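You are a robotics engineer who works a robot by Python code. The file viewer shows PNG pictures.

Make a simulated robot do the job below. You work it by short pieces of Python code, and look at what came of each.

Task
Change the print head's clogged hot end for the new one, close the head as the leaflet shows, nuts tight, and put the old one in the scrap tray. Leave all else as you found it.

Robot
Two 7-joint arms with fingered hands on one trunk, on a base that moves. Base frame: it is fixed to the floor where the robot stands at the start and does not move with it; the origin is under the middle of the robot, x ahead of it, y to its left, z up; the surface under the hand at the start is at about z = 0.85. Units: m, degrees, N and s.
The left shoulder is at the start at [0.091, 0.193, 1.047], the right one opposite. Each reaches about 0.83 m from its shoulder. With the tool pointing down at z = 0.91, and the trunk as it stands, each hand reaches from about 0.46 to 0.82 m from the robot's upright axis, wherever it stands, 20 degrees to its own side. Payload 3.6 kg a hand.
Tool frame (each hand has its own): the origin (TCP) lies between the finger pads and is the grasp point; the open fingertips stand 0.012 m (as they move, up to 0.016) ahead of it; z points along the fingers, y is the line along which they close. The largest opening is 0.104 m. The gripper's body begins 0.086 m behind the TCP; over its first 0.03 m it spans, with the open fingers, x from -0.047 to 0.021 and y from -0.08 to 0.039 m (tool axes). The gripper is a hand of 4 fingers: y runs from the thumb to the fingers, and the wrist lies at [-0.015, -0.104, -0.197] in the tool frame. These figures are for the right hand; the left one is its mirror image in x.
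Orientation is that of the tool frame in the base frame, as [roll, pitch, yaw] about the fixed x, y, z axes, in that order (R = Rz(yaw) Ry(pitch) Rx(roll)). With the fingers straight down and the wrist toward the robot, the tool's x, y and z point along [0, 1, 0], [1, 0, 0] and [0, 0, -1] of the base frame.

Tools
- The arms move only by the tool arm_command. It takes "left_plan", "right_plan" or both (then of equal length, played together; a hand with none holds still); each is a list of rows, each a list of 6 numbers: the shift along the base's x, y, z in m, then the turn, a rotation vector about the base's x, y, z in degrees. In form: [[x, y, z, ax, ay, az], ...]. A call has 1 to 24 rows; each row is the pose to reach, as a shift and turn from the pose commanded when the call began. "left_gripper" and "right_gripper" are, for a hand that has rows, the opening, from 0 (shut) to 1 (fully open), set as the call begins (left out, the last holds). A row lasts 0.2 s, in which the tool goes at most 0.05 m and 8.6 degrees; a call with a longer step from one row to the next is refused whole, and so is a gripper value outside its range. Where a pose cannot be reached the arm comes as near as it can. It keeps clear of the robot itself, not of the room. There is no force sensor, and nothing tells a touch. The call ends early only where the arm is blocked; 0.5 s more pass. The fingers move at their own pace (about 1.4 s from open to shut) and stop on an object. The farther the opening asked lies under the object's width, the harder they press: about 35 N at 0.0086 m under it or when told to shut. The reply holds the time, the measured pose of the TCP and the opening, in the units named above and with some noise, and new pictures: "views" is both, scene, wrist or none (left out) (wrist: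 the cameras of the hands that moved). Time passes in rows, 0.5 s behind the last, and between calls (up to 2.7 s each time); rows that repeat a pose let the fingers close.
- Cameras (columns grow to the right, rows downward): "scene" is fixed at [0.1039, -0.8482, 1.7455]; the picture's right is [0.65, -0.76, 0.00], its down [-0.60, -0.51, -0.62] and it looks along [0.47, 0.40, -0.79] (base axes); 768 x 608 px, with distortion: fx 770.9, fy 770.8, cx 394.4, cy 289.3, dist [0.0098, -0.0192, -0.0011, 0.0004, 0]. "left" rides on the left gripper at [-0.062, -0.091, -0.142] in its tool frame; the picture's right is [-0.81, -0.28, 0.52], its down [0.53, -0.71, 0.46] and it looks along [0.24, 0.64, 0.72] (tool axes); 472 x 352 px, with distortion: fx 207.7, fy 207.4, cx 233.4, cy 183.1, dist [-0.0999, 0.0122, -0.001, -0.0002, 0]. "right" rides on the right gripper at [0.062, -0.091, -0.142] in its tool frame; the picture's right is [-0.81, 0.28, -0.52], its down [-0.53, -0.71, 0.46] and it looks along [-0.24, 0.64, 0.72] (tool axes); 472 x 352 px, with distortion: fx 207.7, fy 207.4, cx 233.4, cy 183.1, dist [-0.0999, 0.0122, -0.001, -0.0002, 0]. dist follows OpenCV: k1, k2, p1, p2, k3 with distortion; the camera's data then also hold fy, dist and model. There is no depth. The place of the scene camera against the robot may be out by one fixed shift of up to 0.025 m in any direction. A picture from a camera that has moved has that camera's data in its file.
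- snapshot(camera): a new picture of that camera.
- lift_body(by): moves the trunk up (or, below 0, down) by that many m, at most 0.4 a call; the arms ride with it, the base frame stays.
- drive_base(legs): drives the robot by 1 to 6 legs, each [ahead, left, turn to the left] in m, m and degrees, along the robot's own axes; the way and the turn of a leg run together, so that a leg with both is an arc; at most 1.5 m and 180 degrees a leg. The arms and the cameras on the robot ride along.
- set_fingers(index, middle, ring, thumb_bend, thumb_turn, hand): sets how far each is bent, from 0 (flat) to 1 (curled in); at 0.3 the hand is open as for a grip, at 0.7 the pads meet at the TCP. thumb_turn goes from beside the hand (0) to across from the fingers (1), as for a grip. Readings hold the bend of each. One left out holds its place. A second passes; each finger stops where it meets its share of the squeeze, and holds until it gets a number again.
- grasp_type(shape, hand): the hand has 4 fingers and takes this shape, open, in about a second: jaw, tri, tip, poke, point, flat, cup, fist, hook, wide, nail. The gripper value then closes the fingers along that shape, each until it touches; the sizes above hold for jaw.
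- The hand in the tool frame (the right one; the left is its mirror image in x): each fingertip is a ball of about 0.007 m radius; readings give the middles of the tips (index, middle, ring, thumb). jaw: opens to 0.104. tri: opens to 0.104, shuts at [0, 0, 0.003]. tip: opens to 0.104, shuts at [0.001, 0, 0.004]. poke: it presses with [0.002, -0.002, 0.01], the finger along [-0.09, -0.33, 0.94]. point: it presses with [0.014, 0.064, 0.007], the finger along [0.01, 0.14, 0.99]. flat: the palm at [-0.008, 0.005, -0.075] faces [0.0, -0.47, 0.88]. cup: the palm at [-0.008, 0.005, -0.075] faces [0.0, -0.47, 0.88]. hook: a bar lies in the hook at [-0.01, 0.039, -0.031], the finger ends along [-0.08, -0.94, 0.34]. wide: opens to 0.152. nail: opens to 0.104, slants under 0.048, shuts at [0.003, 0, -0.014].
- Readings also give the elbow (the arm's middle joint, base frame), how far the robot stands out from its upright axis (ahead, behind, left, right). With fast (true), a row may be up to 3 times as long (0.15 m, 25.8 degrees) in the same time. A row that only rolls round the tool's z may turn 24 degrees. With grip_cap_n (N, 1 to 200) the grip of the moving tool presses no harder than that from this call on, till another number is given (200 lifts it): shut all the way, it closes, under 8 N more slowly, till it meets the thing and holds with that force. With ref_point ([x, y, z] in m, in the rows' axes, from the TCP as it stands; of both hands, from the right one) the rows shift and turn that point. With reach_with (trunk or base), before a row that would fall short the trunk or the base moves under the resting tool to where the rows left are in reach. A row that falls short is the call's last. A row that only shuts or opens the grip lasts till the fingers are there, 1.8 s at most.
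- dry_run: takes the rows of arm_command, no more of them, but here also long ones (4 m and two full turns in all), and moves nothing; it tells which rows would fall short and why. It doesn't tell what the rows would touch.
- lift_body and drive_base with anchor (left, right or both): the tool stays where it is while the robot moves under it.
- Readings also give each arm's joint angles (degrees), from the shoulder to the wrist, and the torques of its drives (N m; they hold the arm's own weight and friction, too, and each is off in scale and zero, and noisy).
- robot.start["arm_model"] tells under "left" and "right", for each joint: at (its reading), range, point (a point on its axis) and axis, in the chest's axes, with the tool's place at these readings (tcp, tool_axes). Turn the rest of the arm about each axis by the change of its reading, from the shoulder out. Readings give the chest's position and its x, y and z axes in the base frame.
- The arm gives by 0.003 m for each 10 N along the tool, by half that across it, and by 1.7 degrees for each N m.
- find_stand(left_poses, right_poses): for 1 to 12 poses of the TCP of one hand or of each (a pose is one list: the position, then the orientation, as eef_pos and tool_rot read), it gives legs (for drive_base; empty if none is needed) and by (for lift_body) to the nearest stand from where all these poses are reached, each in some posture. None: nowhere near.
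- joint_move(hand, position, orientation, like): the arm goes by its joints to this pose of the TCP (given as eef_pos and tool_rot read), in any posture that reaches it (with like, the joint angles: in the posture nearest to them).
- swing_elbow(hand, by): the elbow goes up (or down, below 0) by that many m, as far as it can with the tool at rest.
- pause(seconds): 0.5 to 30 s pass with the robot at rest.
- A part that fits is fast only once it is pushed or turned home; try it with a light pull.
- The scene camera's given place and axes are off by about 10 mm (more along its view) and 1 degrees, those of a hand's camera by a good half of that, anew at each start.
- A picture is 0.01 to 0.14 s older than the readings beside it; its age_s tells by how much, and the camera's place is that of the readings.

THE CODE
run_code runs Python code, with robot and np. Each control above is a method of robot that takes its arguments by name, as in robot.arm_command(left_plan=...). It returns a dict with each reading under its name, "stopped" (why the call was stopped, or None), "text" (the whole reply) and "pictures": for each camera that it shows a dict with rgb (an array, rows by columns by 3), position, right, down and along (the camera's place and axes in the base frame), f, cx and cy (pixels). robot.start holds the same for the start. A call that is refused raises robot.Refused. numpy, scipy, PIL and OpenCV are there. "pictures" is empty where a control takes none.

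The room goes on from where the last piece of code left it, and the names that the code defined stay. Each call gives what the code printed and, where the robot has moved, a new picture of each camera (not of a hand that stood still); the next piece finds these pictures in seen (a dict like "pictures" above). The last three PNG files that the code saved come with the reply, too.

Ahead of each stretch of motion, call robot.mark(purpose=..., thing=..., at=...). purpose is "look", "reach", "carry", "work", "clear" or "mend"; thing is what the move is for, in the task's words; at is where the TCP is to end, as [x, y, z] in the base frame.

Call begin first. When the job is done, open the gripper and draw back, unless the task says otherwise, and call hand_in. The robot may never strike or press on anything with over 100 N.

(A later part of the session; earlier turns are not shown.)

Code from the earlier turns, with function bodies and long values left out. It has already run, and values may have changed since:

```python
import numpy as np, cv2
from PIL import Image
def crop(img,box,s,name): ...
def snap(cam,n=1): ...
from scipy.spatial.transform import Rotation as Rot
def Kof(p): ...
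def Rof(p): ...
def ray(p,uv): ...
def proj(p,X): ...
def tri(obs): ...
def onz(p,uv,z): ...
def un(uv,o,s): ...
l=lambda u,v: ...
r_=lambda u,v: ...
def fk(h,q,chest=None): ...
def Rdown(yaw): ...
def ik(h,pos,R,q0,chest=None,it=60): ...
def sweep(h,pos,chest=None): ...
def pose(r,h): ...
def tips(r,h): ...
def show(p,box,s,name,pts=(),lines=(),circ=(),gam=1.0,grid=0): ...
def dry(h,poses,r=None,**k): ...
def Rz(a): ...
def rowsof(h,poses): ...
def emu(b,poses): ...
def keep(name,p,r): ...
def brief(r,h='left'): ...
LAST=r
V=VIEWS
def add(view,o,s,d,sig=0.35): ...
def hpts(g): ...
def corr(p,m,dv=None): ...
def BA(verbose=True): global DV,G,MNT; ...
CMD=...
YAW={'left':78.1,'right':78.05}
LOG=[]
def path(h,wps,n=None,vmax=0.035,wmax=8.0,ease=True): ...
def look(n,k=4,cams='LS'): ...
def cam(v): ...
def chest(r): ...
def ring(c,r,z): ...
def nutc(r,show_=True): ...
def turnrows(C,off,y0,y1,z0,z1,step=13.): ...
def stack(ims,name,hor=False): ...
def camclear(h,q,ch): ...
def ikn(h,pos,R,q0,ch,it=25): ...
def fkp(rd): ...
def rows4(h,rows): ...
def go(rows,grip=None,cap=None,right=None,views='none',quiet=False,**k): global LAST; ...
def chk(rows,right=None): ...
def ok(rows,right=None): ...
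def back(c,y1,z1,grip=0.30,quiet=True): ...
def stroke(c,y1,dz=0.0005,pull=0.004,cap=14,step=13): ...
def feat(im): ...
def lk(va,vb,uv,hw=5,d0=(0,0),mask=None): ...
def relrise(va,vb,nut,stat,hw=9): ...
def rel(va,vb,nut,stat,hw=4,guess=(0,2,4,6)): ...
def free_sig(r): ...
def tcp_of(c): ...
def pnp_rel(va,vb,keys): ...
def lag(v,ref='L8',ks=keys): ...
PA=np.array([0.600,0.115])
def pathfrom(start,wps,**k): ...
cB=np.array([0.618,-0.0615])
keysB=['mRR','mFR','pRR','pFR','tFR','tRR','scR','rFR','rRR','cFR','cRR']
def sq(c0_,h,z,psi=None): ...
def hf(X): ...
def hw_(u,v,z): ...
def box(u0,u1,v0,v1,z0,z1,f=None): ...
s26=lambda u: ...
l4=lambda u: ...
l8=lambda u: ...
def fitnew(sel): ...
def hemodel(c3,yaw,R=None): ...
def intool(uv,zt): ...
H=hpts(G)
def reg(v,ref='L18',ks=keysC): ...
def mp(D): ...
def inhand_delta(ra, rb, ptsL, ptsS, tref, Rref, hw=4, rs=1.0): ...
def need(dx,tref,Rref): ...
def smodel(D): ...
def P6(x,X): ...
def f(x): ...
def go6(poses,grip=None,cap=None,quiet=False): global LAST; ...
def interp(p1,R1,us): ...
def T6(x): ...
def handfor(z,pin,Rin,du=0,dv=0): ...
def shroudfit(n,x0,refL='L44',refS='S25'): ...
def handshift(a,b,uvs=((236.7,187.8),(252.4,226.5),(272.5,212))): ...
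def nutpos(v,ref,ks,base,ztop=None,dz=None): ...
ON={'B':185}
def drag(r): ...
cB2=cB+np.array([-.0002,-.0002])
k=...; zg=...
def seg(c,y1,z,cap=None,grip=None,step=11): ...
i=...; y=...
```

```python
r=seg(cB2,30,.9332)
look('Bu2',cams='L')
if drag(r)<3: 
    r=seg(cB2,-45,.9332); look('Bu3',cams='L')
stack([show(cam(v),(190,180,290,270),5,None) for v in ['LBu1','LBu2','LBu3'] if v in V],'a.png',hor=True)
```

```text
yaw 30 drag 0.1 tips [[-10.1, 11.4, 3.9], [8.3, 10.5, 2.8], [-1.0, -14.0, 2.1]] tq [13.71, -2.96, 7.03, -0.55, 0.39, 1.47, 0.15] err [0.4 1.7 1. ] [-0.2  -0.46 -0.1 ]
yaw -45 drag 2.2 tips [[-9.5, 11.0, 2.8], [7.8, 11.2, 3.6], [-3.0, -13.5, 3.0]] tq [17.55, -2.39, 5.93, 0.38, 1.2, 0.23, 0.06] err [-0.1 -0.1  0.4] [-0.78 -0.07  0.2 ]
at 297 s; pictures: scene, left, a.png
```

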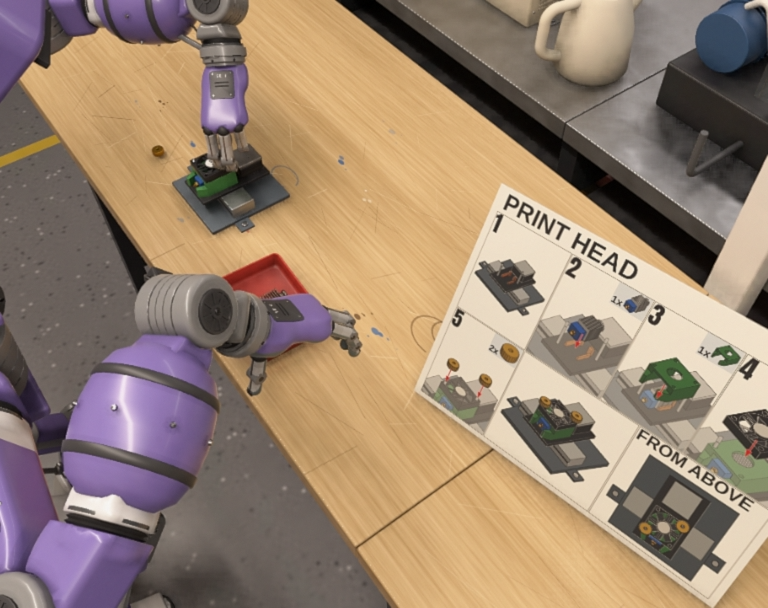

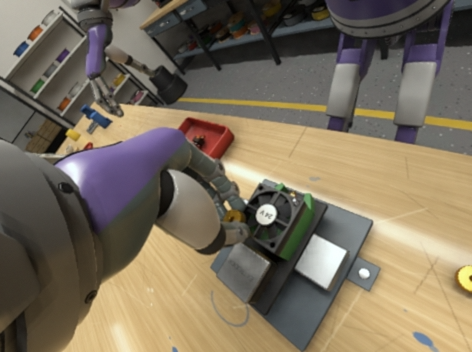

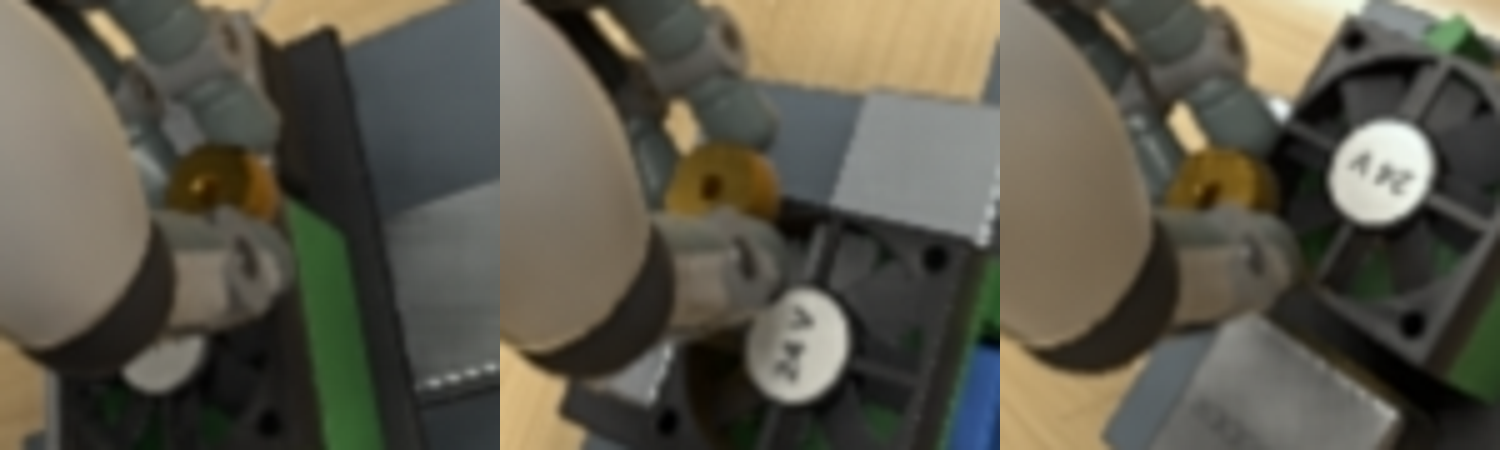

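```python
for i,(row,r) in enumerate(LOG):
    if np.hypot(row[0]-.6178,row[1]+.0617)<.003 and row[2]<.945:
        T=np.array(r['left_fingertips'])[[0,1,3]]*1000
        p,R=pose(r,'left'); er=np.degrees(Rot.from_matrix(R@Rdown(row[3]).T).as_rotvec())
        print(i,np.round(row,4),'drag %.1f'%drag(r),T[:,:2].round(1).tolist(),r['left_joint torques'][4:],er.round(2))
print(LAST['text'])
```

```text
26 [  0.618   -0.0615   0.933  -55.    ] drag -0.2 [[-8.7, 23.2], [8.7, 24.3], [0.2, -25.1]] [0.61, 0.16, 0.13] [-0.2   0.11  0.1 ]
27 [  0.618   -0.0615   0.933  -22.    ] drag -1.7 [[-9.4, 11.7], [8.3, 11.2], [1.1, -14.1]] [1.03, 0.64, 0.23] [ 0.33 -0.24 -0.1 ]
28 [  0.618   -0.0615   0.9335 130.    ] drag 0.4 [[-10.5, 12.1], [8.6, 9.2], [-1.4, -14.6]] [-1.16, 0.18, 0.33] [ 0.06 -0.08 -0.2 ]
29 [  0.618   -0.0615   0.9335 -55.    ] drag -0.3 [[-8.5, 22.9], [8.3, 23.1], [0.2, -23.5]] [0.57, 0.21, 0.14] [-0.03  0.22  0.1 ]
30 [  0.618   -0.0615   0.9338 130.    ] drag 0.6 [[-8.5, 11.9], [8.2, 12.2], [-0.7, -13.8]] [-0.83, -0.4, 0.17] [ 0.23  0.19 -0.2 ]
31 [  0.618   -0.0615   0.9338 -55.    ] drag 0.3 [[-9.0, 23.1], [8.1, 23.0], [-0.7, -23.7]] [0.61, -0.02, 0.11] [-0.39 -0.15 -0.1 ]
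32 [  0.618   -0.0615   0.934  130.    ] drag 0.7 [[-9.2, 11.2], [9.9, 11.4], [-0.3, -14.3]] [-0.77, -0.44, 0.1] [ 0.26 -0.31 -0.2 ]
33 [  0.618   -0.0615   0.934  -55.    ] drag -1.2 [[-9.8, 23.0], [8.8, 22.8], [0.7, -24.3]] [0.61, 0.11, 0.1] [ 0.06 -0.08  0.  ]
34 [  0.618   -0.0615   0.9343 130.    ] drag 0.3 [[-8.3, 11.4], [8.1, 10.6], [-0.4, -15.4]] [-0.28, -0.21, 0.06] [-0.   0.   0.1]
35 [  0.618   -0.0615   0.9342 -55.    ] drag -0.4 [[-9.0, 22.2], [8.5, 22.7], [0.2, -23.4]] [0.58, 0.17, 0.16] [-0.08 -0.06  0.  ]
36 [  0.618   -0.0615   0.9345 130.    ] drag -1.1 [[-10.6, 10.1], [8.3, 11.9], [0.0, -15.2]] [-0.16, -0.43, 0.1] [0.08 0.06 0.1 ]
37 [  0.618   -0.0615   0.9345 -55.    ] drag -1.9 [[-9.4, 23.5], [7.7, 22.9], [1.0, -24.5]] [0.6, 0.06, 0.15] [-0.3  -0.09 -0.1 ]
38 [  0.618   -0.0615   0.9388 130.    ] drag -0.9 [[-9.1, 11.6], [9.2, 10.5], [0.9, -14.3]] [-1.01, -1.0, 0.17] [ 0.02  0.28 -0.1 ]
39 [  0.618   -0.0615   0.9347 -55.    ] drag 0.5 [[-8.1, 22.6], [9.1, 22.8], [0.0, -23.5]] [0.64, 0.18, 0.13] [-0.25 -0.17 -0.1 ]
40 [  0.618   -0.0615   0.939  130.    ] drag -0.2 [[-9.0, 11.9], [9.1, 12.9], [0.3, -14.0]] [-0.96, -1.03, 0.1] [ 0.02  0.28 -0.1 ]
41 [  0.618   -0.0615   0.935  -55.    ] drag 0.4 [[-8.5, 22.9], [9.4, 23.0], [0.0, -23.1]] [0.7, 0.02, 0.1] [ 0.02  0.14 -0.1 ]
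42 [  0.618   -0.0615   0.9393 130.    ] drag 1.9 [[-8.8, 11.2], [9.2, 10.3], [-1.7, -14.4]] [-0.34, -0.29, 0.08] [0.08 0.06 0.1 ]
80 [  0.618   -0.0615   0.9445 130.    ] drag 1.1 [[-9.1, 13.4], [9.4, 12.5], [-0.9, -13.8]] [-0.49, -0.36, 0.06] [ 0.29  0.12 -0.  ]
81 [  0.6177  -0.062    0.9345 130.    ] drag 0.4 [[-8.4, 11.4], [9.4, 12.5], [0.1, -14.0]] [-0.29, -0.02, 0.13] [ 0.28 -0.02  0.1 ]
82 [  0.6177  -0.062    0.9395 -55.    ] drag 0.1 [[-8.5, 12.3], [8.0, 11.4], [-0.4, -13.9]] [1.57, 0.41, 0.13] [-0.52 -0.12  0.2 ]
83 [  0.6178  -0.0617   0.9348 130.    ] drag 0.6 [[-8.6, 21.6], [9.0, 22.9], [-0.4, -23.5]] [-0.32, -0.49, 0.12] [ 0.06 -0.08 -0.4 ]
84 [  0.6178  -0.0617   0.9345 -55.    ] drag 0.4 [[-9.6, 10.9], [8.8, 10.4], [-0.8, -15.1]] [1.29, 0.05, 0.19] [-0.84  0.15 -0.2 ]
85 [  0.6178  -0.0617   0.9345 130.    ] drag 0.3 [[-8.5, 22.5], [9.0, 23.2], [-0.1, -24.4]] [-0.46, -0.32, 0.04] [0.15 0.13 0.  ]
86 [  0.6178  -0.0617   0.9342 -55.    ] drag 1.2 [[-8.3, 10.4], [8.4, 10.4], [-1.2, -14.9]] [0.95, 0.47, 0.02] [-0.72 -0.02 -0.  ]
87 [  0.6178  -0.0617   0.9343 130.    ] drag -0.1 [[-8.6, 21.7], [9.2, 22.7], [0.4, -24.0]] [-0.47, -0.33, 0.15] [0.29 0.12 0.1 ]
88 [  0.6178  -0.0617   0.934  -55.    ] drag 0.9 [[-7.4, 12.4], [8.7, 11.3], [-0.3, -15.6]] [0.72, -0.11, 0.18] [-0.36 -0.01 -0.  ]
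89 [  0.6178  -0.0617   0.934  130.    ] drag -0.4 [[-8.7, 22.2], [7.1, 22.6], [-0.4, -23.7]] [-0.38, -0.47, 0.05] [ 0.14 -0.01  0.1 ]
90 [  0.6178  -0.0617   0.9337 -55.    ] drag 1.2 [[-7.8, 12.1], [9.1, 10.7], [-0.5, -16.0]] [1.27, 0.5, 0.0] [-0.65  0.4  -0.1 ]
91 [  0.6178  -0.0617   0.9338 130.    ] drag 0.7 [[-7.7, 22.1], [9.5, 22.3], [0.2, -23.8]] [-0.33, -0.47, 0.06] [0.15 0.13 0.2 ]
92 [  0.6178  -0.0617   0.9335 -55.    ] drag 0.4 [[-8.6, 10.9], [9.0, 12.0], [-0.2, -15.4]] [1.08, 0.34, 0.16] [-0.14  0.02 -0.  ]
93 [  0.6178  -0.0617   0.9335 130.    ] drag 0.3 [[-8.3, 21.9], [7.7, 22.4], [-0.6, -24.4]] [-0.35, -0.48, 0.12] [ 0.29  0.12 -0.  ]
94 [  0.6178  -0.0617   0.9332 -55.    ] drag -0.2 [[-7.8, 12.4], [7.4, 11.2], [0.0, -15.6]] [1.05, 0.12, 0.13] [-0.53  0.24 -0.2 ]
95 [  0.6178  -0.0617   0.9332 130.    ] drag -0.4 [[-8.5, 21.5], [7.8, 23.0], [0.0, -24.2]] [-0.24, -0.33, 0.02] [ 0.21 -0.09  0.1 ]
96 [ 0.6178 -0.0617  0.9332 70.    ] drag 1.6 [[-8.7, 12.4], [8.6, 11.5], [-1.6, -13.6]] [-1.17, 0.38, 0.08] [ 0.56 -0.21 -0.3 ]
97 [ 0.6178 -0.0617  0.9332 10.    ] drag 0.2 [[-9.2, 12.3], [9.9, 11.8], [0.2, -13.0]] [0.2, 1.53, 0.07] [-0.08 -0.12  0.1 ]
98 [  0.6178  -0.0617   0.9332 -45.    ] drag 0.2 [[-9.2, 12.3], [9.9, 11.8], [0.2, -13.0]] [1.21, 0.56, -0.03] [-0.14 -0.14  0.3 ]
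99 [  0.6178  -0.0617   0.9332 130.    ] drag 1.1 [[-7.2, 22.1], [9.5, 22.8], [0.0, -24.2]] [-0.35, -0.47, 0.12] [ 0.01  0.14 -0.1 ]
100 [ 0.6178 -0.0617  0.9332 90.    ] drag 1.8 [[-9.1, 11.5], [10.7, 9.7], [-1.0, -14.0]] [-1.02, 0.59, 0.14] [ 0.2  0.2 -0.4]
101 [ 0.6178 -0.0617  0.9332 30.    ] drag 0.1 [[-10.1, 11.4], [8.3, 10.5], [-1.0, -14.0]] [0.39, 1.47, 0.15] [-0.2  -0.46 -0.1 ]
102 [  0.6178  -0.0617   0.9332 -45.    ] drag 2.1 [[-9.5, 11.0], [7.8, 11.2], [-3.0, -13.5]] [1.2, 0.23, 0.06] [-0.78 -0.07  0.2 ]
clock: 297.2
left_eef_pos: [0.6177, -0.0618, 0.9336]
left_tool_rot: [179.5, -0.6, -44.8]
left_grip_width: 0.0108
left_shape: tri
left_bend: [0.67, 0.68, 1.0, 0.64, 1.0]
left_fingertips: [[-0.0095, 0.011, 0.0028], [0.0078, 0.0112, 0.0036], [0.0256, -0.0055, -0.0651], [-0.003, -0.0135, 0.003]]
left_joint angles: [129.3, 33.1, -85.7, 81.2, 128.8, -86.3, -73.4]
left_joint torques: [17.55, -2.39, 5.93, 0.38, 1.2, 0.23, 0.06]
left_elbow: [0.5337, 0.2385, 1.0918]
right_eef_pos: [0.4174, -0.4258, 0.9669]
right_tool_rot: [179.8, 0.0, 78.0]
right_grip_width: 0.1037
right_shape: jaw
right_bend: [0.3, 0.3, 0.3, 0.3, 0.97]
right_fingertips: [[0.0061, 0.0584, 0.0026], [-0.0106, 0.0589, 0.0044], [-0.0279, 0.0587, 0.0003], [0.0003, -0.0591, 0.002]]
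right_joint angles: [120.1, 102.0, -62.0, 138.6, -94.3, 75.6, -140.8]
right_joint torques: [3.79, 1.77, 6.12, -3.58, -0.46, -0.49, -0.07]
right_elbow: [0.0533, -0.5203, 1.0851]
left joints allow a turn about the tool's z of: [100.0, -250.0]
trunk travel left (down, up): [-0.296, 0.24]
robot x, y, heading: [0.1092, -0.0181, -11.9]
stands out: [0.635, 0.285, 0.408, 0.572]
chest position: [0.1805, -0.0334, 1.0774]
chest axes: [[0.8063, -0.1706, -0.5663], [0.2069, 0.9784, -0.0003], [0.5541, -0.1169, 0.8242]]
at 297 s; pictures: none, as the robot has not moved
```

```python
print({k:np.round(v,4).tolist() for k,v in H.items()}); print(keysB)
vs=['LBon1','LBon2','LBon3','LBon4','LBon5','LBon6','LBt0','LBu0']
ims=[show(cam(v),(195,175,295,275),4,None) for v in vs]
a=np.concatenate([np.concatenate([np.asarray(i) for i in ims[:4]],1),np.concatenate([np.asarray(i) for i in ims[4:]],1)],0)
Image.fromarray(a).save('a.png')
s=robot.snapshot(camera='left'); print([k for k in s.keys()])
```

```text
{'nutA': [0.5871, -0.0146, 0.9343], 'nutB': [0.6176, -0.0621, 0.9343], 'fanc': [0.6024, -0.0383, 0.9213], 'hFR': [0.5786, -0.0536, 0.9215], 'hRL': [0.6261, -0.0231, 0.9215], 'scR': [0.5847, -0.1181, 0.8565], 'scL': [0.6194, 0.0416, 0.8565], 'pFL': [0.569, 0.0395, 0.856], 'pFR': [0.5397, -0.0953, 0.856], 'pRL': [0.7037, 0.0102, 0.856], 'pRR': [0.6745, -0.1246, 0.856], 'mFL': [0.6407, -0.0262, 0.9081], 'mFR': [0.6322, -0.0653, 0.9081], 'mRL': [0.6793, -0.0346, 0.9081], 'mRR': [0.6708, -0.0737, 0.9081], 'cFL': [0.5709, 0.0003, 0.8819], 'cFR': [0.5577, -0.0605, 0.8819], 'cRL': [0.6856, -0.0246, 0.8819], 'cRR': [0.6724, -0.0854, 0.8819], 'rFL': [0.6074, 0.0256, 0.8768], 'rFR': [0.5804, -0.0986, 0.8768], 'rRL': [0.6439, 0.0177, 0.8768], 'rRR': [0.6169, -0.1065, 0.8768], 'tFL': [0.6103, 0.0532,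 0.8527], 'tFR': [0.5716, -0.1249, 0.8527], 'tRL': [0.6328, 0.0483, 0.8527], 'tRR': [0.5941, -0.1298, 0.8527], 'red': [0.5798, -0.1294, 0.8506], 'blob': [0.5394, -0.0361, 0.8506]}
['mRR', 'mFR', 'pRR', 'pFR', 'tFR', 'tRR', 'scR', 'rFR', 'rRR', 'cFR', 'cRR']
['stopped', 'text', 'taken', 'pictures']
at 297 s; pictures: a.png
```

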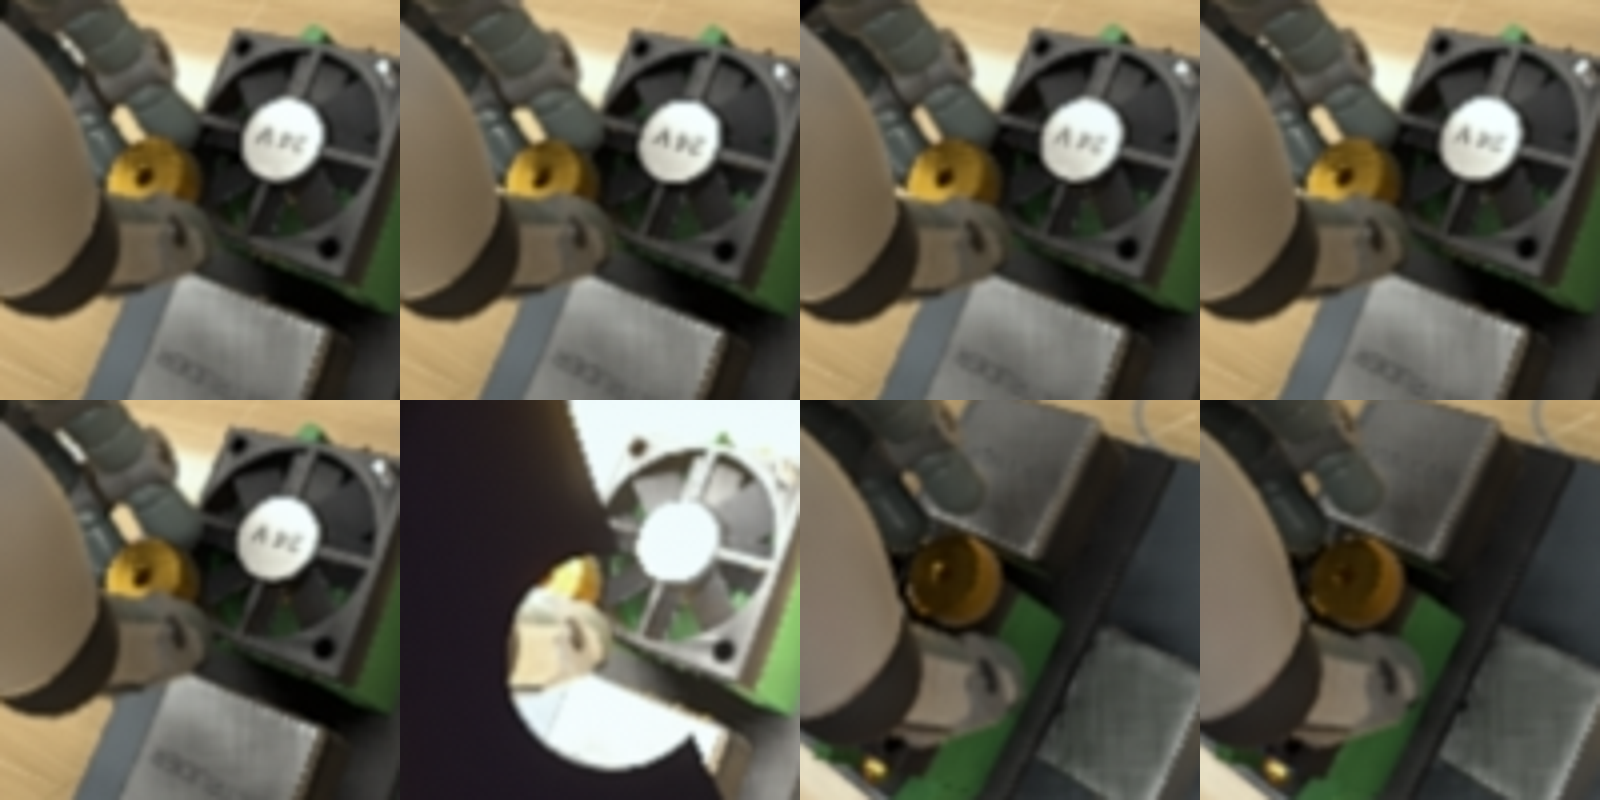

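```python
ON['B']=1645
back(cB2,130,.9332)
look('Bv0',k=16)
ims=[show(cam(v),(210,195,260,245),10,None,gam=.7) for v in ['LBt0','LBu0','LBv0']]
stack(ims,'a.png',hor=True)
def relh(va,vb,nut,ks,hw=11):
    c,e,n=pnp_rel(va,vb,ks); ca=cam(va); X=np.array(H[nut])-[0,0,.004]
    ua=proj(ca,X)[0]; ub=proj(c,X)[0]; up=(proj(c,X+[0,0,.001])-proj(c,X))[0]
    d,q=lk(va,vb,ua,hw,ub-ua); r_=d-(ub-ua); t=np.array([-up[1],up[0]])
    return 'dz %.2f side %.2f q %.3f pnp %.2f/%d'%(r_@up/(up@up),r_@t/(t@t),q,e,n)
for a,b in(('LBt0','LBu0'),('LBu0','LBv0'),('LBt0','LBv0')):
    print(a,b,relh(a,b,'nutB',keysB),relh(a,b,'nutB',keysB,12))
```

```text
LBt0 LBu0 dz -0.53 side -0.07 q 0.858 pnp 0.06/11 dz -0.48 side -0.04 q 0.853 pnp 0.06/11
LBu0 LBv0 dz -0.37 side 0.39 q 0.892 pnp 0.07/11 dz -0.42 side 0.14 q 0.880 pnp 0.07/11
LBt0 LBv0 dz -0.90 side 0.23 q 0.840 pnp 0.08/11 dz -0.88 side 0.11 q 0.814 pnp 0.08/11
at 300 s; pictures: scene, left, a.png
```

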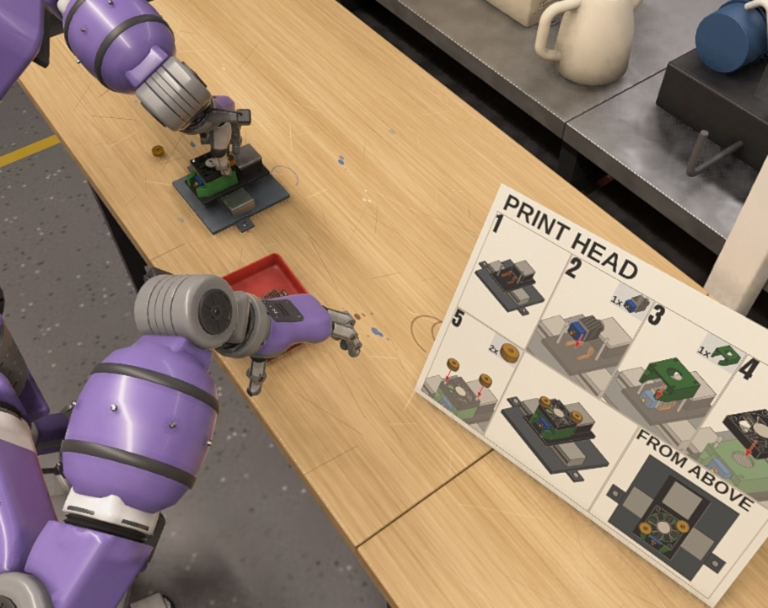

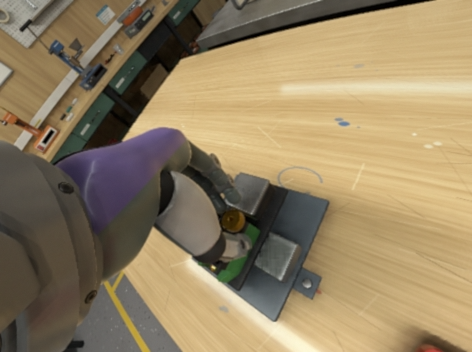

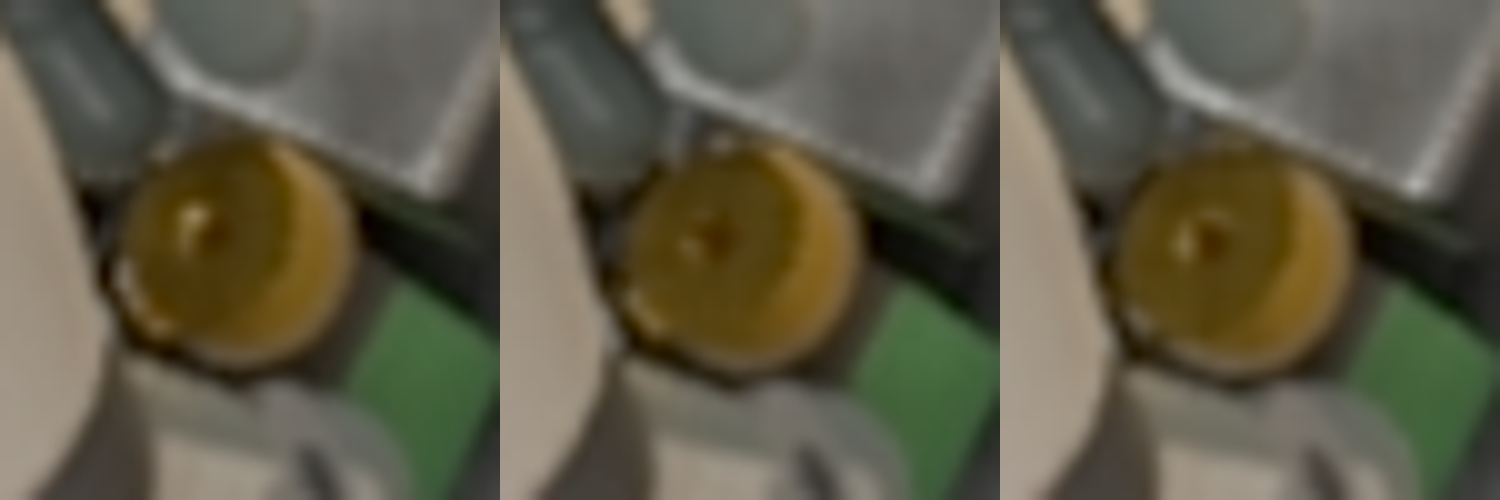

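```python
r=stroke(cB2,-45,dz=-.0003,pull=0,cap=20,step=12); print('drag',drag(r),r['left_joint torques'])
look('Bv1',cams='L')
ON['B']=1820
back(cB2,130,.9330)
look('Bw0',k=16)
ims=[show(cam(v),(210,195,260,245),10,None,gam=.7) for v in ['LBu0','LBv0','LBw0']]
stack(ims,'a.png',hor=True)
for a,b in(('LBv0','LBw0'),('LBu0','LBw0'),('LBt0','LBw0')):
    print(a,b,relh(a,b,'nutB',keysB),relh(a,b,'nutB',keysB,12))
```

```text
stopped None t 305.0 left [0.6126, -0.0667, 0.9329] [179.7, -0.6, -45.5] w 0.0028 q [130.5, 33.0, -88.3, 82.0, 130.2, -84.6, -74.4]
  tips [[-0.0086, 0.0075, 0.0039], [0.0074, 0.0034, 0.0019], [0.0255, -0.004, -0.0657], [-0.014, 0.0046, -0.0035]] bend [0.7, 0.71, 1.0, 0.75, 0.96] tq [20.49, 5.6, 5.72, -4.53, -1.67, -0.8, -0.01] elbow [0.5352, 0.2362, 1.0991] chest [0.1777, -0.0353, 1.0805]
  err mm [-5.2 -5.  -0. ] fk err [-5.1 -5.5  1.1] deg [-0.64 -0.21 -0.5 ]
  circle tool [-4.  -7.6 15.8] world [ 0.6153 -0.0585  0.9321]
drag 13.4 [20.49, 5.6, 5.72, -4.53, -1.67, -0.8, -0.01]
LBv0 LBw0 dz 0.24 side -0.09 q 0.902 pnp 0.06/11 dz 0.24 side -0.06 q 0.910 pnp 0.06/11
LBu0 LBw0 dz -0.12 side 0.29 q 0.922 pnp 0.09/11 dz -0.12 side 0.28 q 0.890 pnp 0.09/11
LBt0 LBw0 dz -0.49 side 0.37 q 0.820 pnp 0.07/11 dz -0.47 side 0.42 q 0.816 pnp 0.07/11
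at 308 s; pictures: scene, a.png
```

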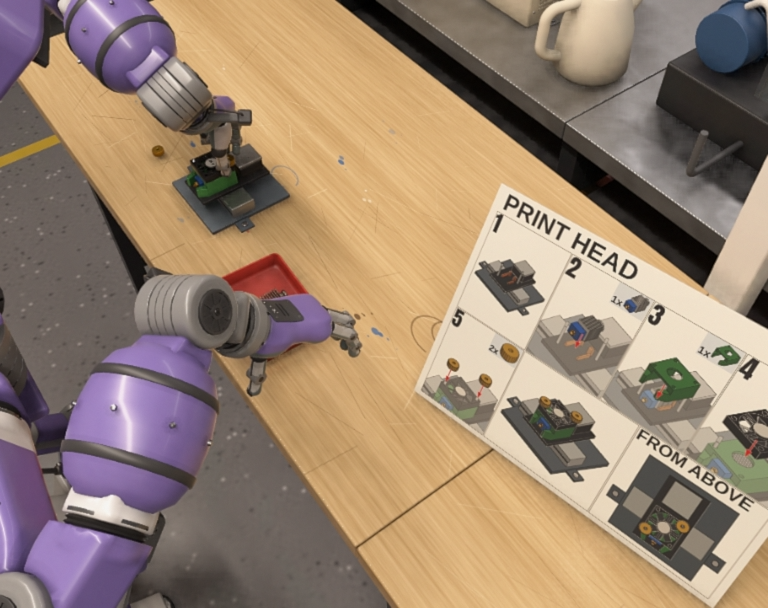

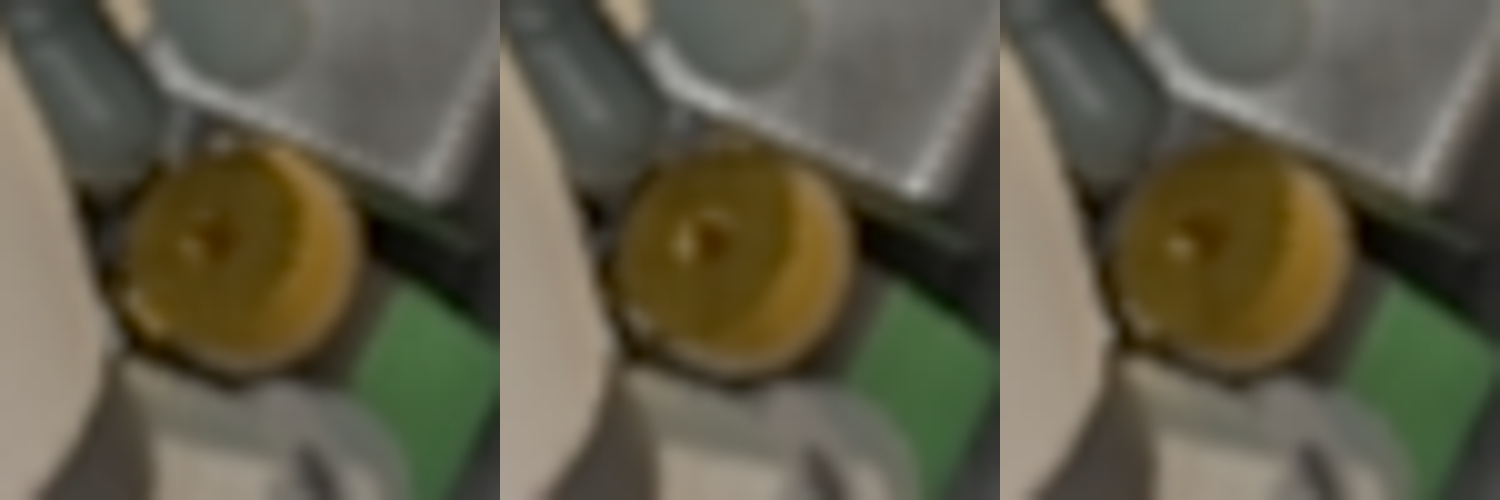

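```python
stack([show(cam(v),(180,160,300,280),5,None,gam=.8) for v in ['LBu3','LBv1']],'a.png',hor=True)
for a in ['S0','S12']:
    pass
p=cam('S12'); u=proj(p,H['fanc'])[0]; box=(int(u[0])-45,int(u[1])-35,int(u[0])+45,int(u[1])+45)
stack([show(cam(v),box,6,None,gam=.8) for v in ['S0','SBv0','SBw0']],'b.png',hor=True)
```

```text
at 308 s; pictures: a.png, b.png
```

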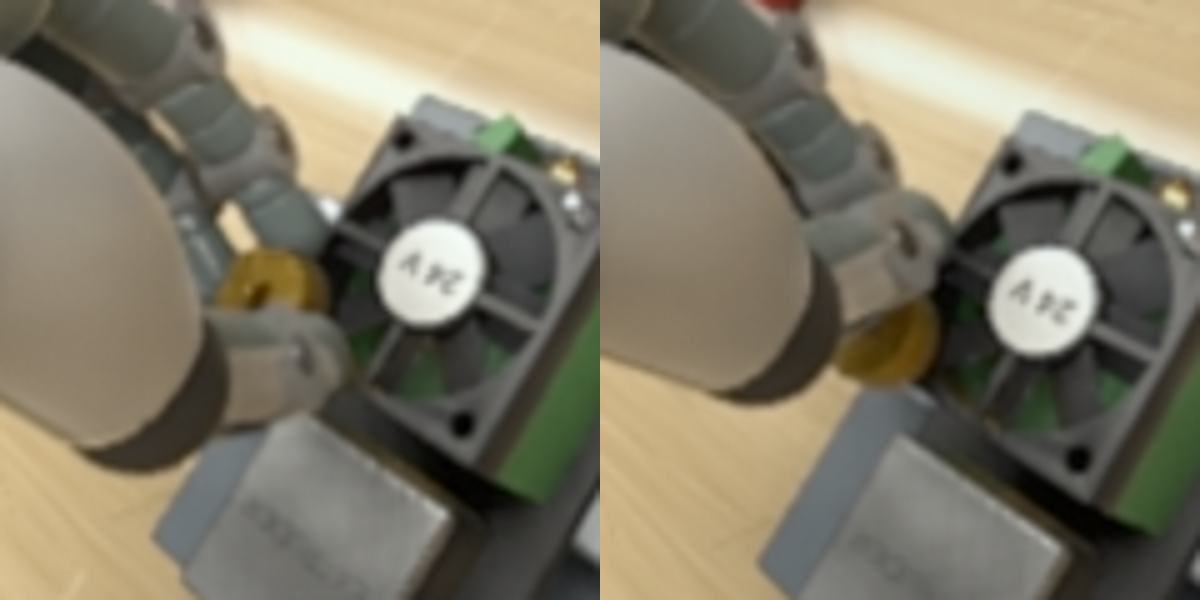

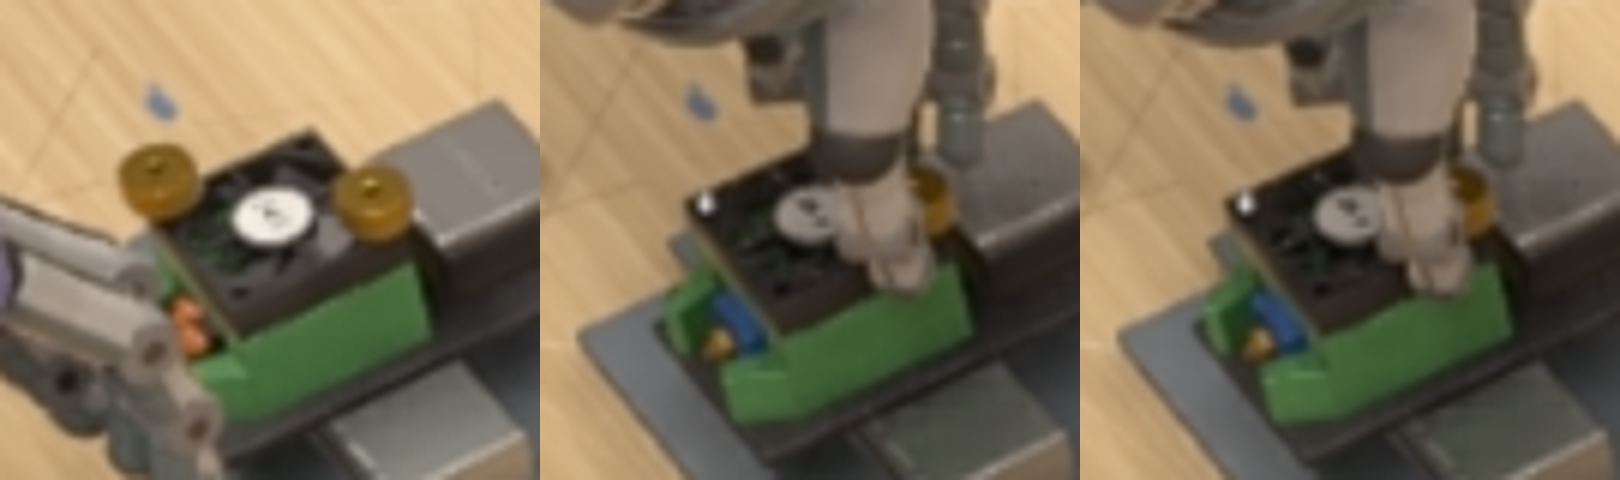

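```python
r=go([(cB2[0],cB2[1],.9330,130),(cB2[0],cB2[1],.9330,126),(cB2[0],cB2[1],.9330,118),(cB2[0],cB2[1],.9330,110),(cB2[0],cB2[1],.9330,106)],grip=0,cap=20)
print('drag',drag(r)); look('Bw1',cams='L')
stack([show(cam(v),(190,180,290,270),5,None) for v in ['LBu1','LBw1']],'a.png',hor=True)
```

```text
stopped None t 310.4 left [0.617, -0.0621, 0.934] [180.0, -0.2, 106.1] w 0.0103 q [151.9, 25.9, -107.8, 116.9, 76.6, -91.0, 116.7]
  tips [[-0.009, 0.0121, 0.0037], [0.0103, 0.0114, 0.0026], [0.0246, -0.0058, -0.0645], [-0.0042, -0.0132, 0.0033]] bend [0.66, 0.68, 1.0, 0.66, 1.0] tq [14.58, 1.0, 5.14, -3.01, -0.98, -0.51, 0.11] elbow [0.5164, 0.2057, 1.1942] chest [0.1797, -0.0343, 1.078]
  err mm [-0.8 -0.4  1. ] fk err [-0.8 -0.3 -1.1] deg [0.19 0.06 0.1 ]
drag 4.8500000000000005
at 310 s; pictures: scene, left, a.png
```

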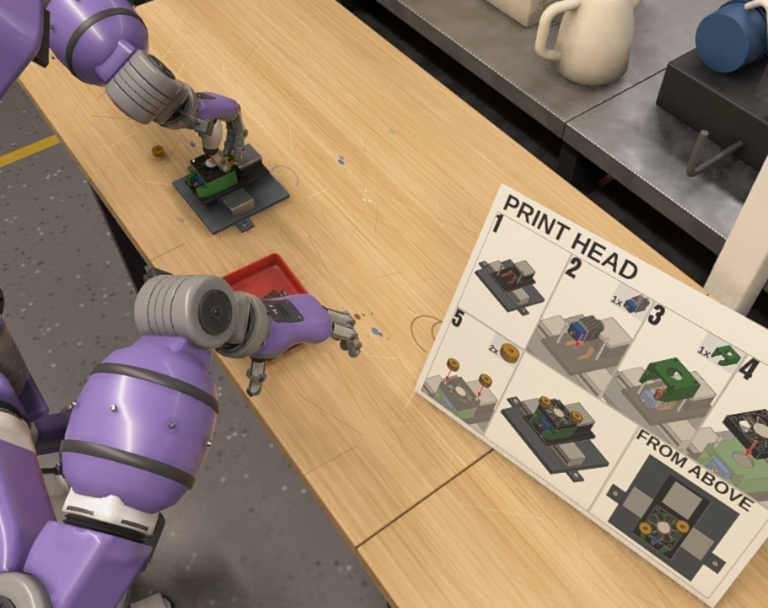

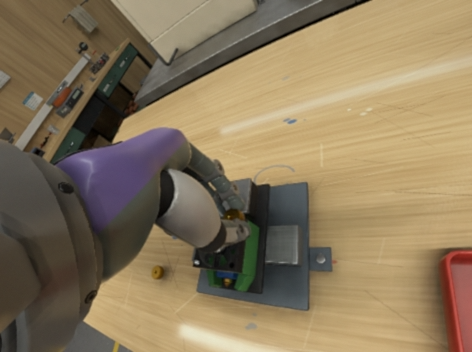

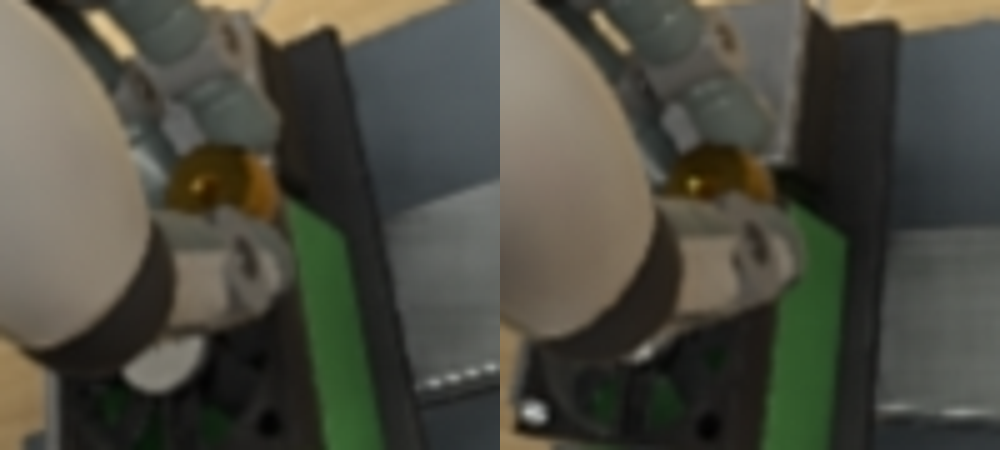

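```python
r=go([(cB2[0],cB2[1],.9330,100),(cB2[0],cB2[1],.9330,94)],cap=22)
print('drag',drag(r)); look('Bw2',cams='L')
stack([show(cam(v),(190,180,290,270),5,None) for v in ['LBu1','LBw1','LBw2']],'a.png',hor=True)
```

```text
stopped None t 311.2 left [0.6169, -0.0617, 0.9338] [-179.9, -0.3, 94.5] w 0.0102 q [153.0, 29.8, -108.2, 120.0, 73.6, -84.6, 106.5]
  tips [[-0.0096, 0.0112, 0.0043], [0.0099, 0.0106, 0.003], [0.025, -0.0053, -0.0657], [-0.0056, -0.0119, 0.0031]] bend [0.66, 0.69, 1.0, 0.66, 0.99] tq [14.59, -0.12, 5.55, -2.81, -1.33, 0.16, 0.04] elbow [0.5108, 0.2257, 1.1915] chest [0.1792, -0.0333, 1.0771]
  err mm [-0.9  0.   0.8] fk err [-1.4  0.3  1. ] deg [0.29 0.12 0.5 ]
drag 5.750000000000001
at 311 s; pictures: scene, left, a.png
```

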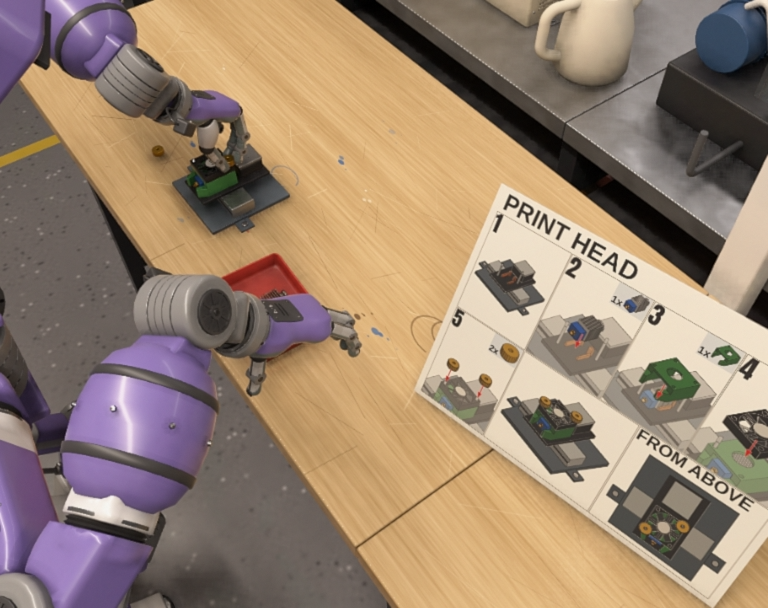

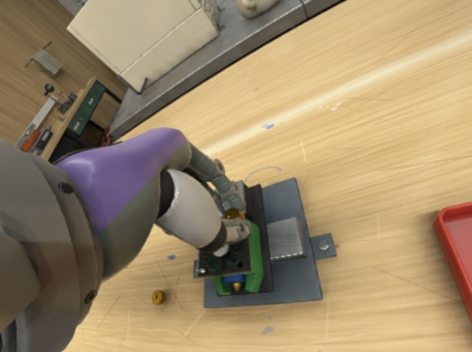

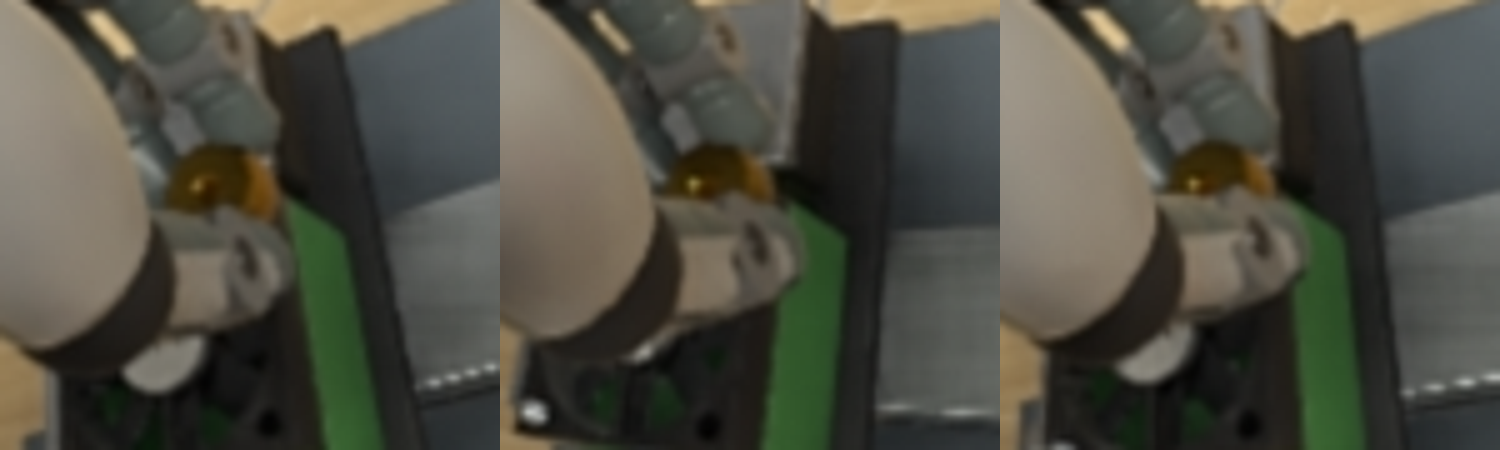

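```python
robot.mark(purpose="reach",thing="front nut",at=[float(PA[0]),float(PA[1]),0.8618])
st=(cB2[0],cB2[1],.9335,94)
rows=[st]+pathfrom(st,[(cB2[0],cB2[1],.945,93),(cB2[0]-.001,cB2[1]+.012,.958,91),(.607,.03,.957,83),(PA[0]+.001,PA[1]-.012,.915,76),(PA[0],PA[1],.884,75)],vmax=.03)
ok(rows); r=go(rows,grip=.33)
look('62',k=8)
print(LOG[21][0],LOG[22][0],LOG[23][0],LOG[24][0],LOG[25][0])
for v in ['L13','L14','L62']:
    print(v,tcp_of(cam(v))[0])
stack([show(cam(v),(170,150,310,290),4,None,pts=[[PA[0],PA[1],.8628]]) for v in ['L14','L62']],'a.png',hor=True)
p=cam('S12'); u=proj(p,H['fanc'])[0]; box=(int(u[0])-45,int(u[1])-35,int(u[0])+45,int(u[1])+45)
stack([show(cam(v),box,6,None,gam=.8) for v in ['S0','S14','S62']],'b.png',hor=True)
for s0 in ['S0','S13','S14']:
    for k in ['nutB','fanc','mFR','rFR']:
        X=np.array(H[k])-([0,0,.004] if k=='nutB' else 0)
        d,q=lk(s0,'S62',proj(cam(s0),X)[0],6); print(s0,k,d.round(2),round(q,3))
```

```text
stopped None t 314.6 left [0.5991, 0.1148, 0.8832] [179.8, 0.0, 74.9] w 0.0351 q [141.1, 77.2, -104.3, 138.6, 60.9, -69.9, 64.1]
  tips [[-0.0089, 0.0242, 0.0048], [0.0086, 0.024, 0.0027], [0.025, -0.0067, -0.0557], [-0.0003, -0.0245, 0.0025]] bend [0.57, 0.57, 0.95, 0.57, 1.0] tq [8.87, -2.23, 4.84, -0.35, -0.51, 0.45, 0.15] elbow [0.3907, 0.4262, 1.0865] chest [0.1797, -0.0327, 1.0773]
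  err mm [-0.9 -0.2 -0.8] fk err [0.3 0.7 0.4] deg [-0.05 -0.19 -0.1 ]
(np.float64(0.5874), np.float64(-0.0134), 0.93525, -55) (np.float64(0.5874), np.float64(-0.0134), np.float64(0.93955), 130) (np.float64(0.6), np.float64(0.11499999999999999), np.float64(0.8820000000000001), np.float64(75.0)) (np.float64(0.6), np.float64(0.115), 0.862, 75) (np.float64(0.6), np.float64(0.115), 0.861, 75)
L13 [0.6014 0.1166 0.8629]
L14 [0.6014 0.1166 0.8631]
L62 [0.5996 0.1161 0.8839]
S0 nutB [0.04 0.02] 0.981
S0 fanc [ 0.14 -0.34] 0.987
S0 mFR [0.05 0.03] 0.998
S0 rFR [0.01 0.  ] 1.0
S13 nutB [0.04 0.03] 0.984
S13 fanc [ 0.08 -0.15] 0.993
S13 mFR [0.05 0.03] 0.998
S13 rFR [0. 0.] 1.0
S14 nutB [0.04 0.03] 0.984
S14 fanc [ 0.08 -0.15] 0.993
S14 mFR [0.05 0.03] 0.999
S14 rFR [ 0.01 -0.  ] 1.0
at 315 s; pictures: scene, left, a.png, b.png
```

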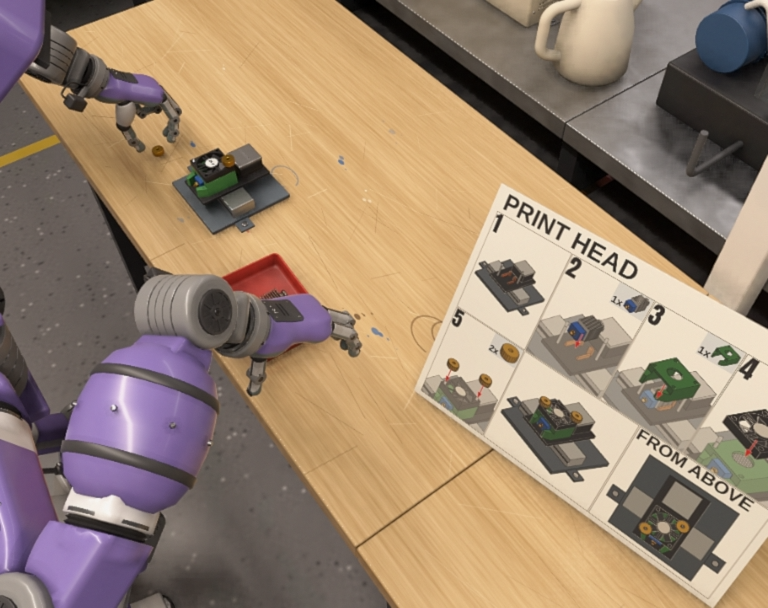

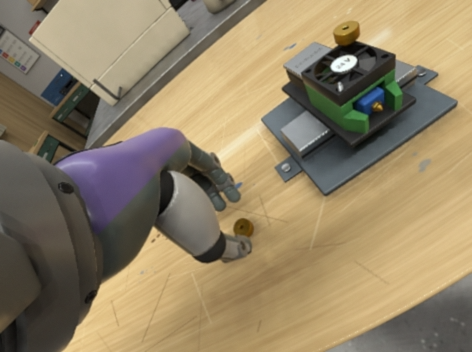

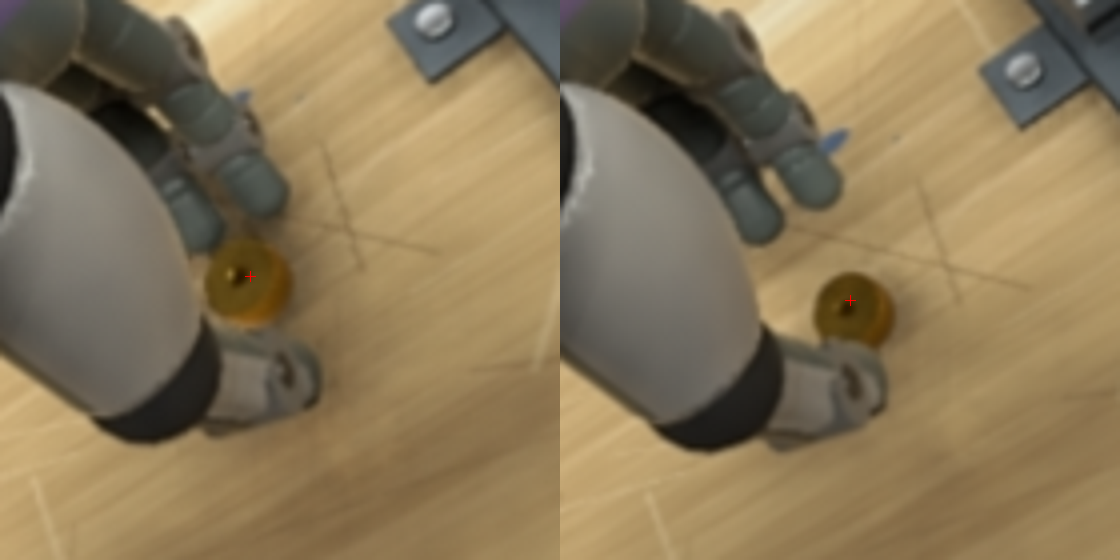

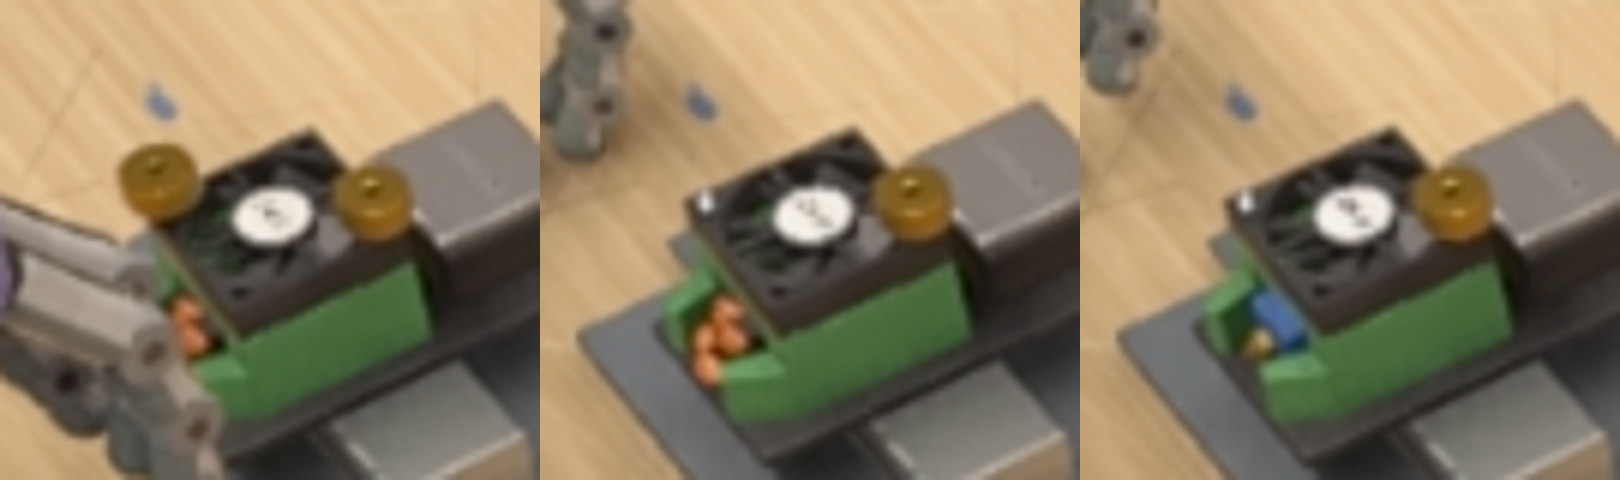

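```python
go([(PA[0],PA[1],.869,75),(PA[0],PA[1],.862,75)],quiet=True)
look('63',cams='L')
d,q=lk('L14','L63',(232,221),10); print('nut shift px',d,q)
assert np.abs(d).max()<2.5
r=go([(PA[0],PA[1],.8618,75)]*4,grip=0,cap=11); nutc(r)
look('64',cams='L')
stack([show(cam(v),(190,180,290,270),4,None) for v in ['L14','L63','L13','L64']],'a.png',hor=True)
```

```text
nut shift px [-0.1408  0.9935] 0.9716586283481844
stopped None t 317.5 left [0.601, 0.114, 0.862] [179.9, 0.0, 75.0] w 0.0126 q [137.7, 77.2, -105.8, 138.6, 56.2, -67.9, 65.9]
  tips [[-0.0095, 0.0111, 0.0041], [0.0087, 0.0139, 0.0035], [0.0248, -0.0072, -0.0625], [0.0001, -0.0146, 0.003]] bend [0.67, 0.64, 1.0, 0.65, 1.0] tq [9.04, -1.99, 4.96, 0.03, -0.43, 0.37, 0.1] elbow [0.3886, 0.4224, 1.0798] chest [0.1797, -0.0327, 1.0773]
  err mm [ 1.  -1.   0.2] fk err [0.6 1.5 0.7] deg [-0.03 -0.1   0.  ]
  circle tool [ 1.4  0.5 15.2] world [0.6019 0.1152 0.8585]
at 318 s; pictures: scene, left, a.png
```

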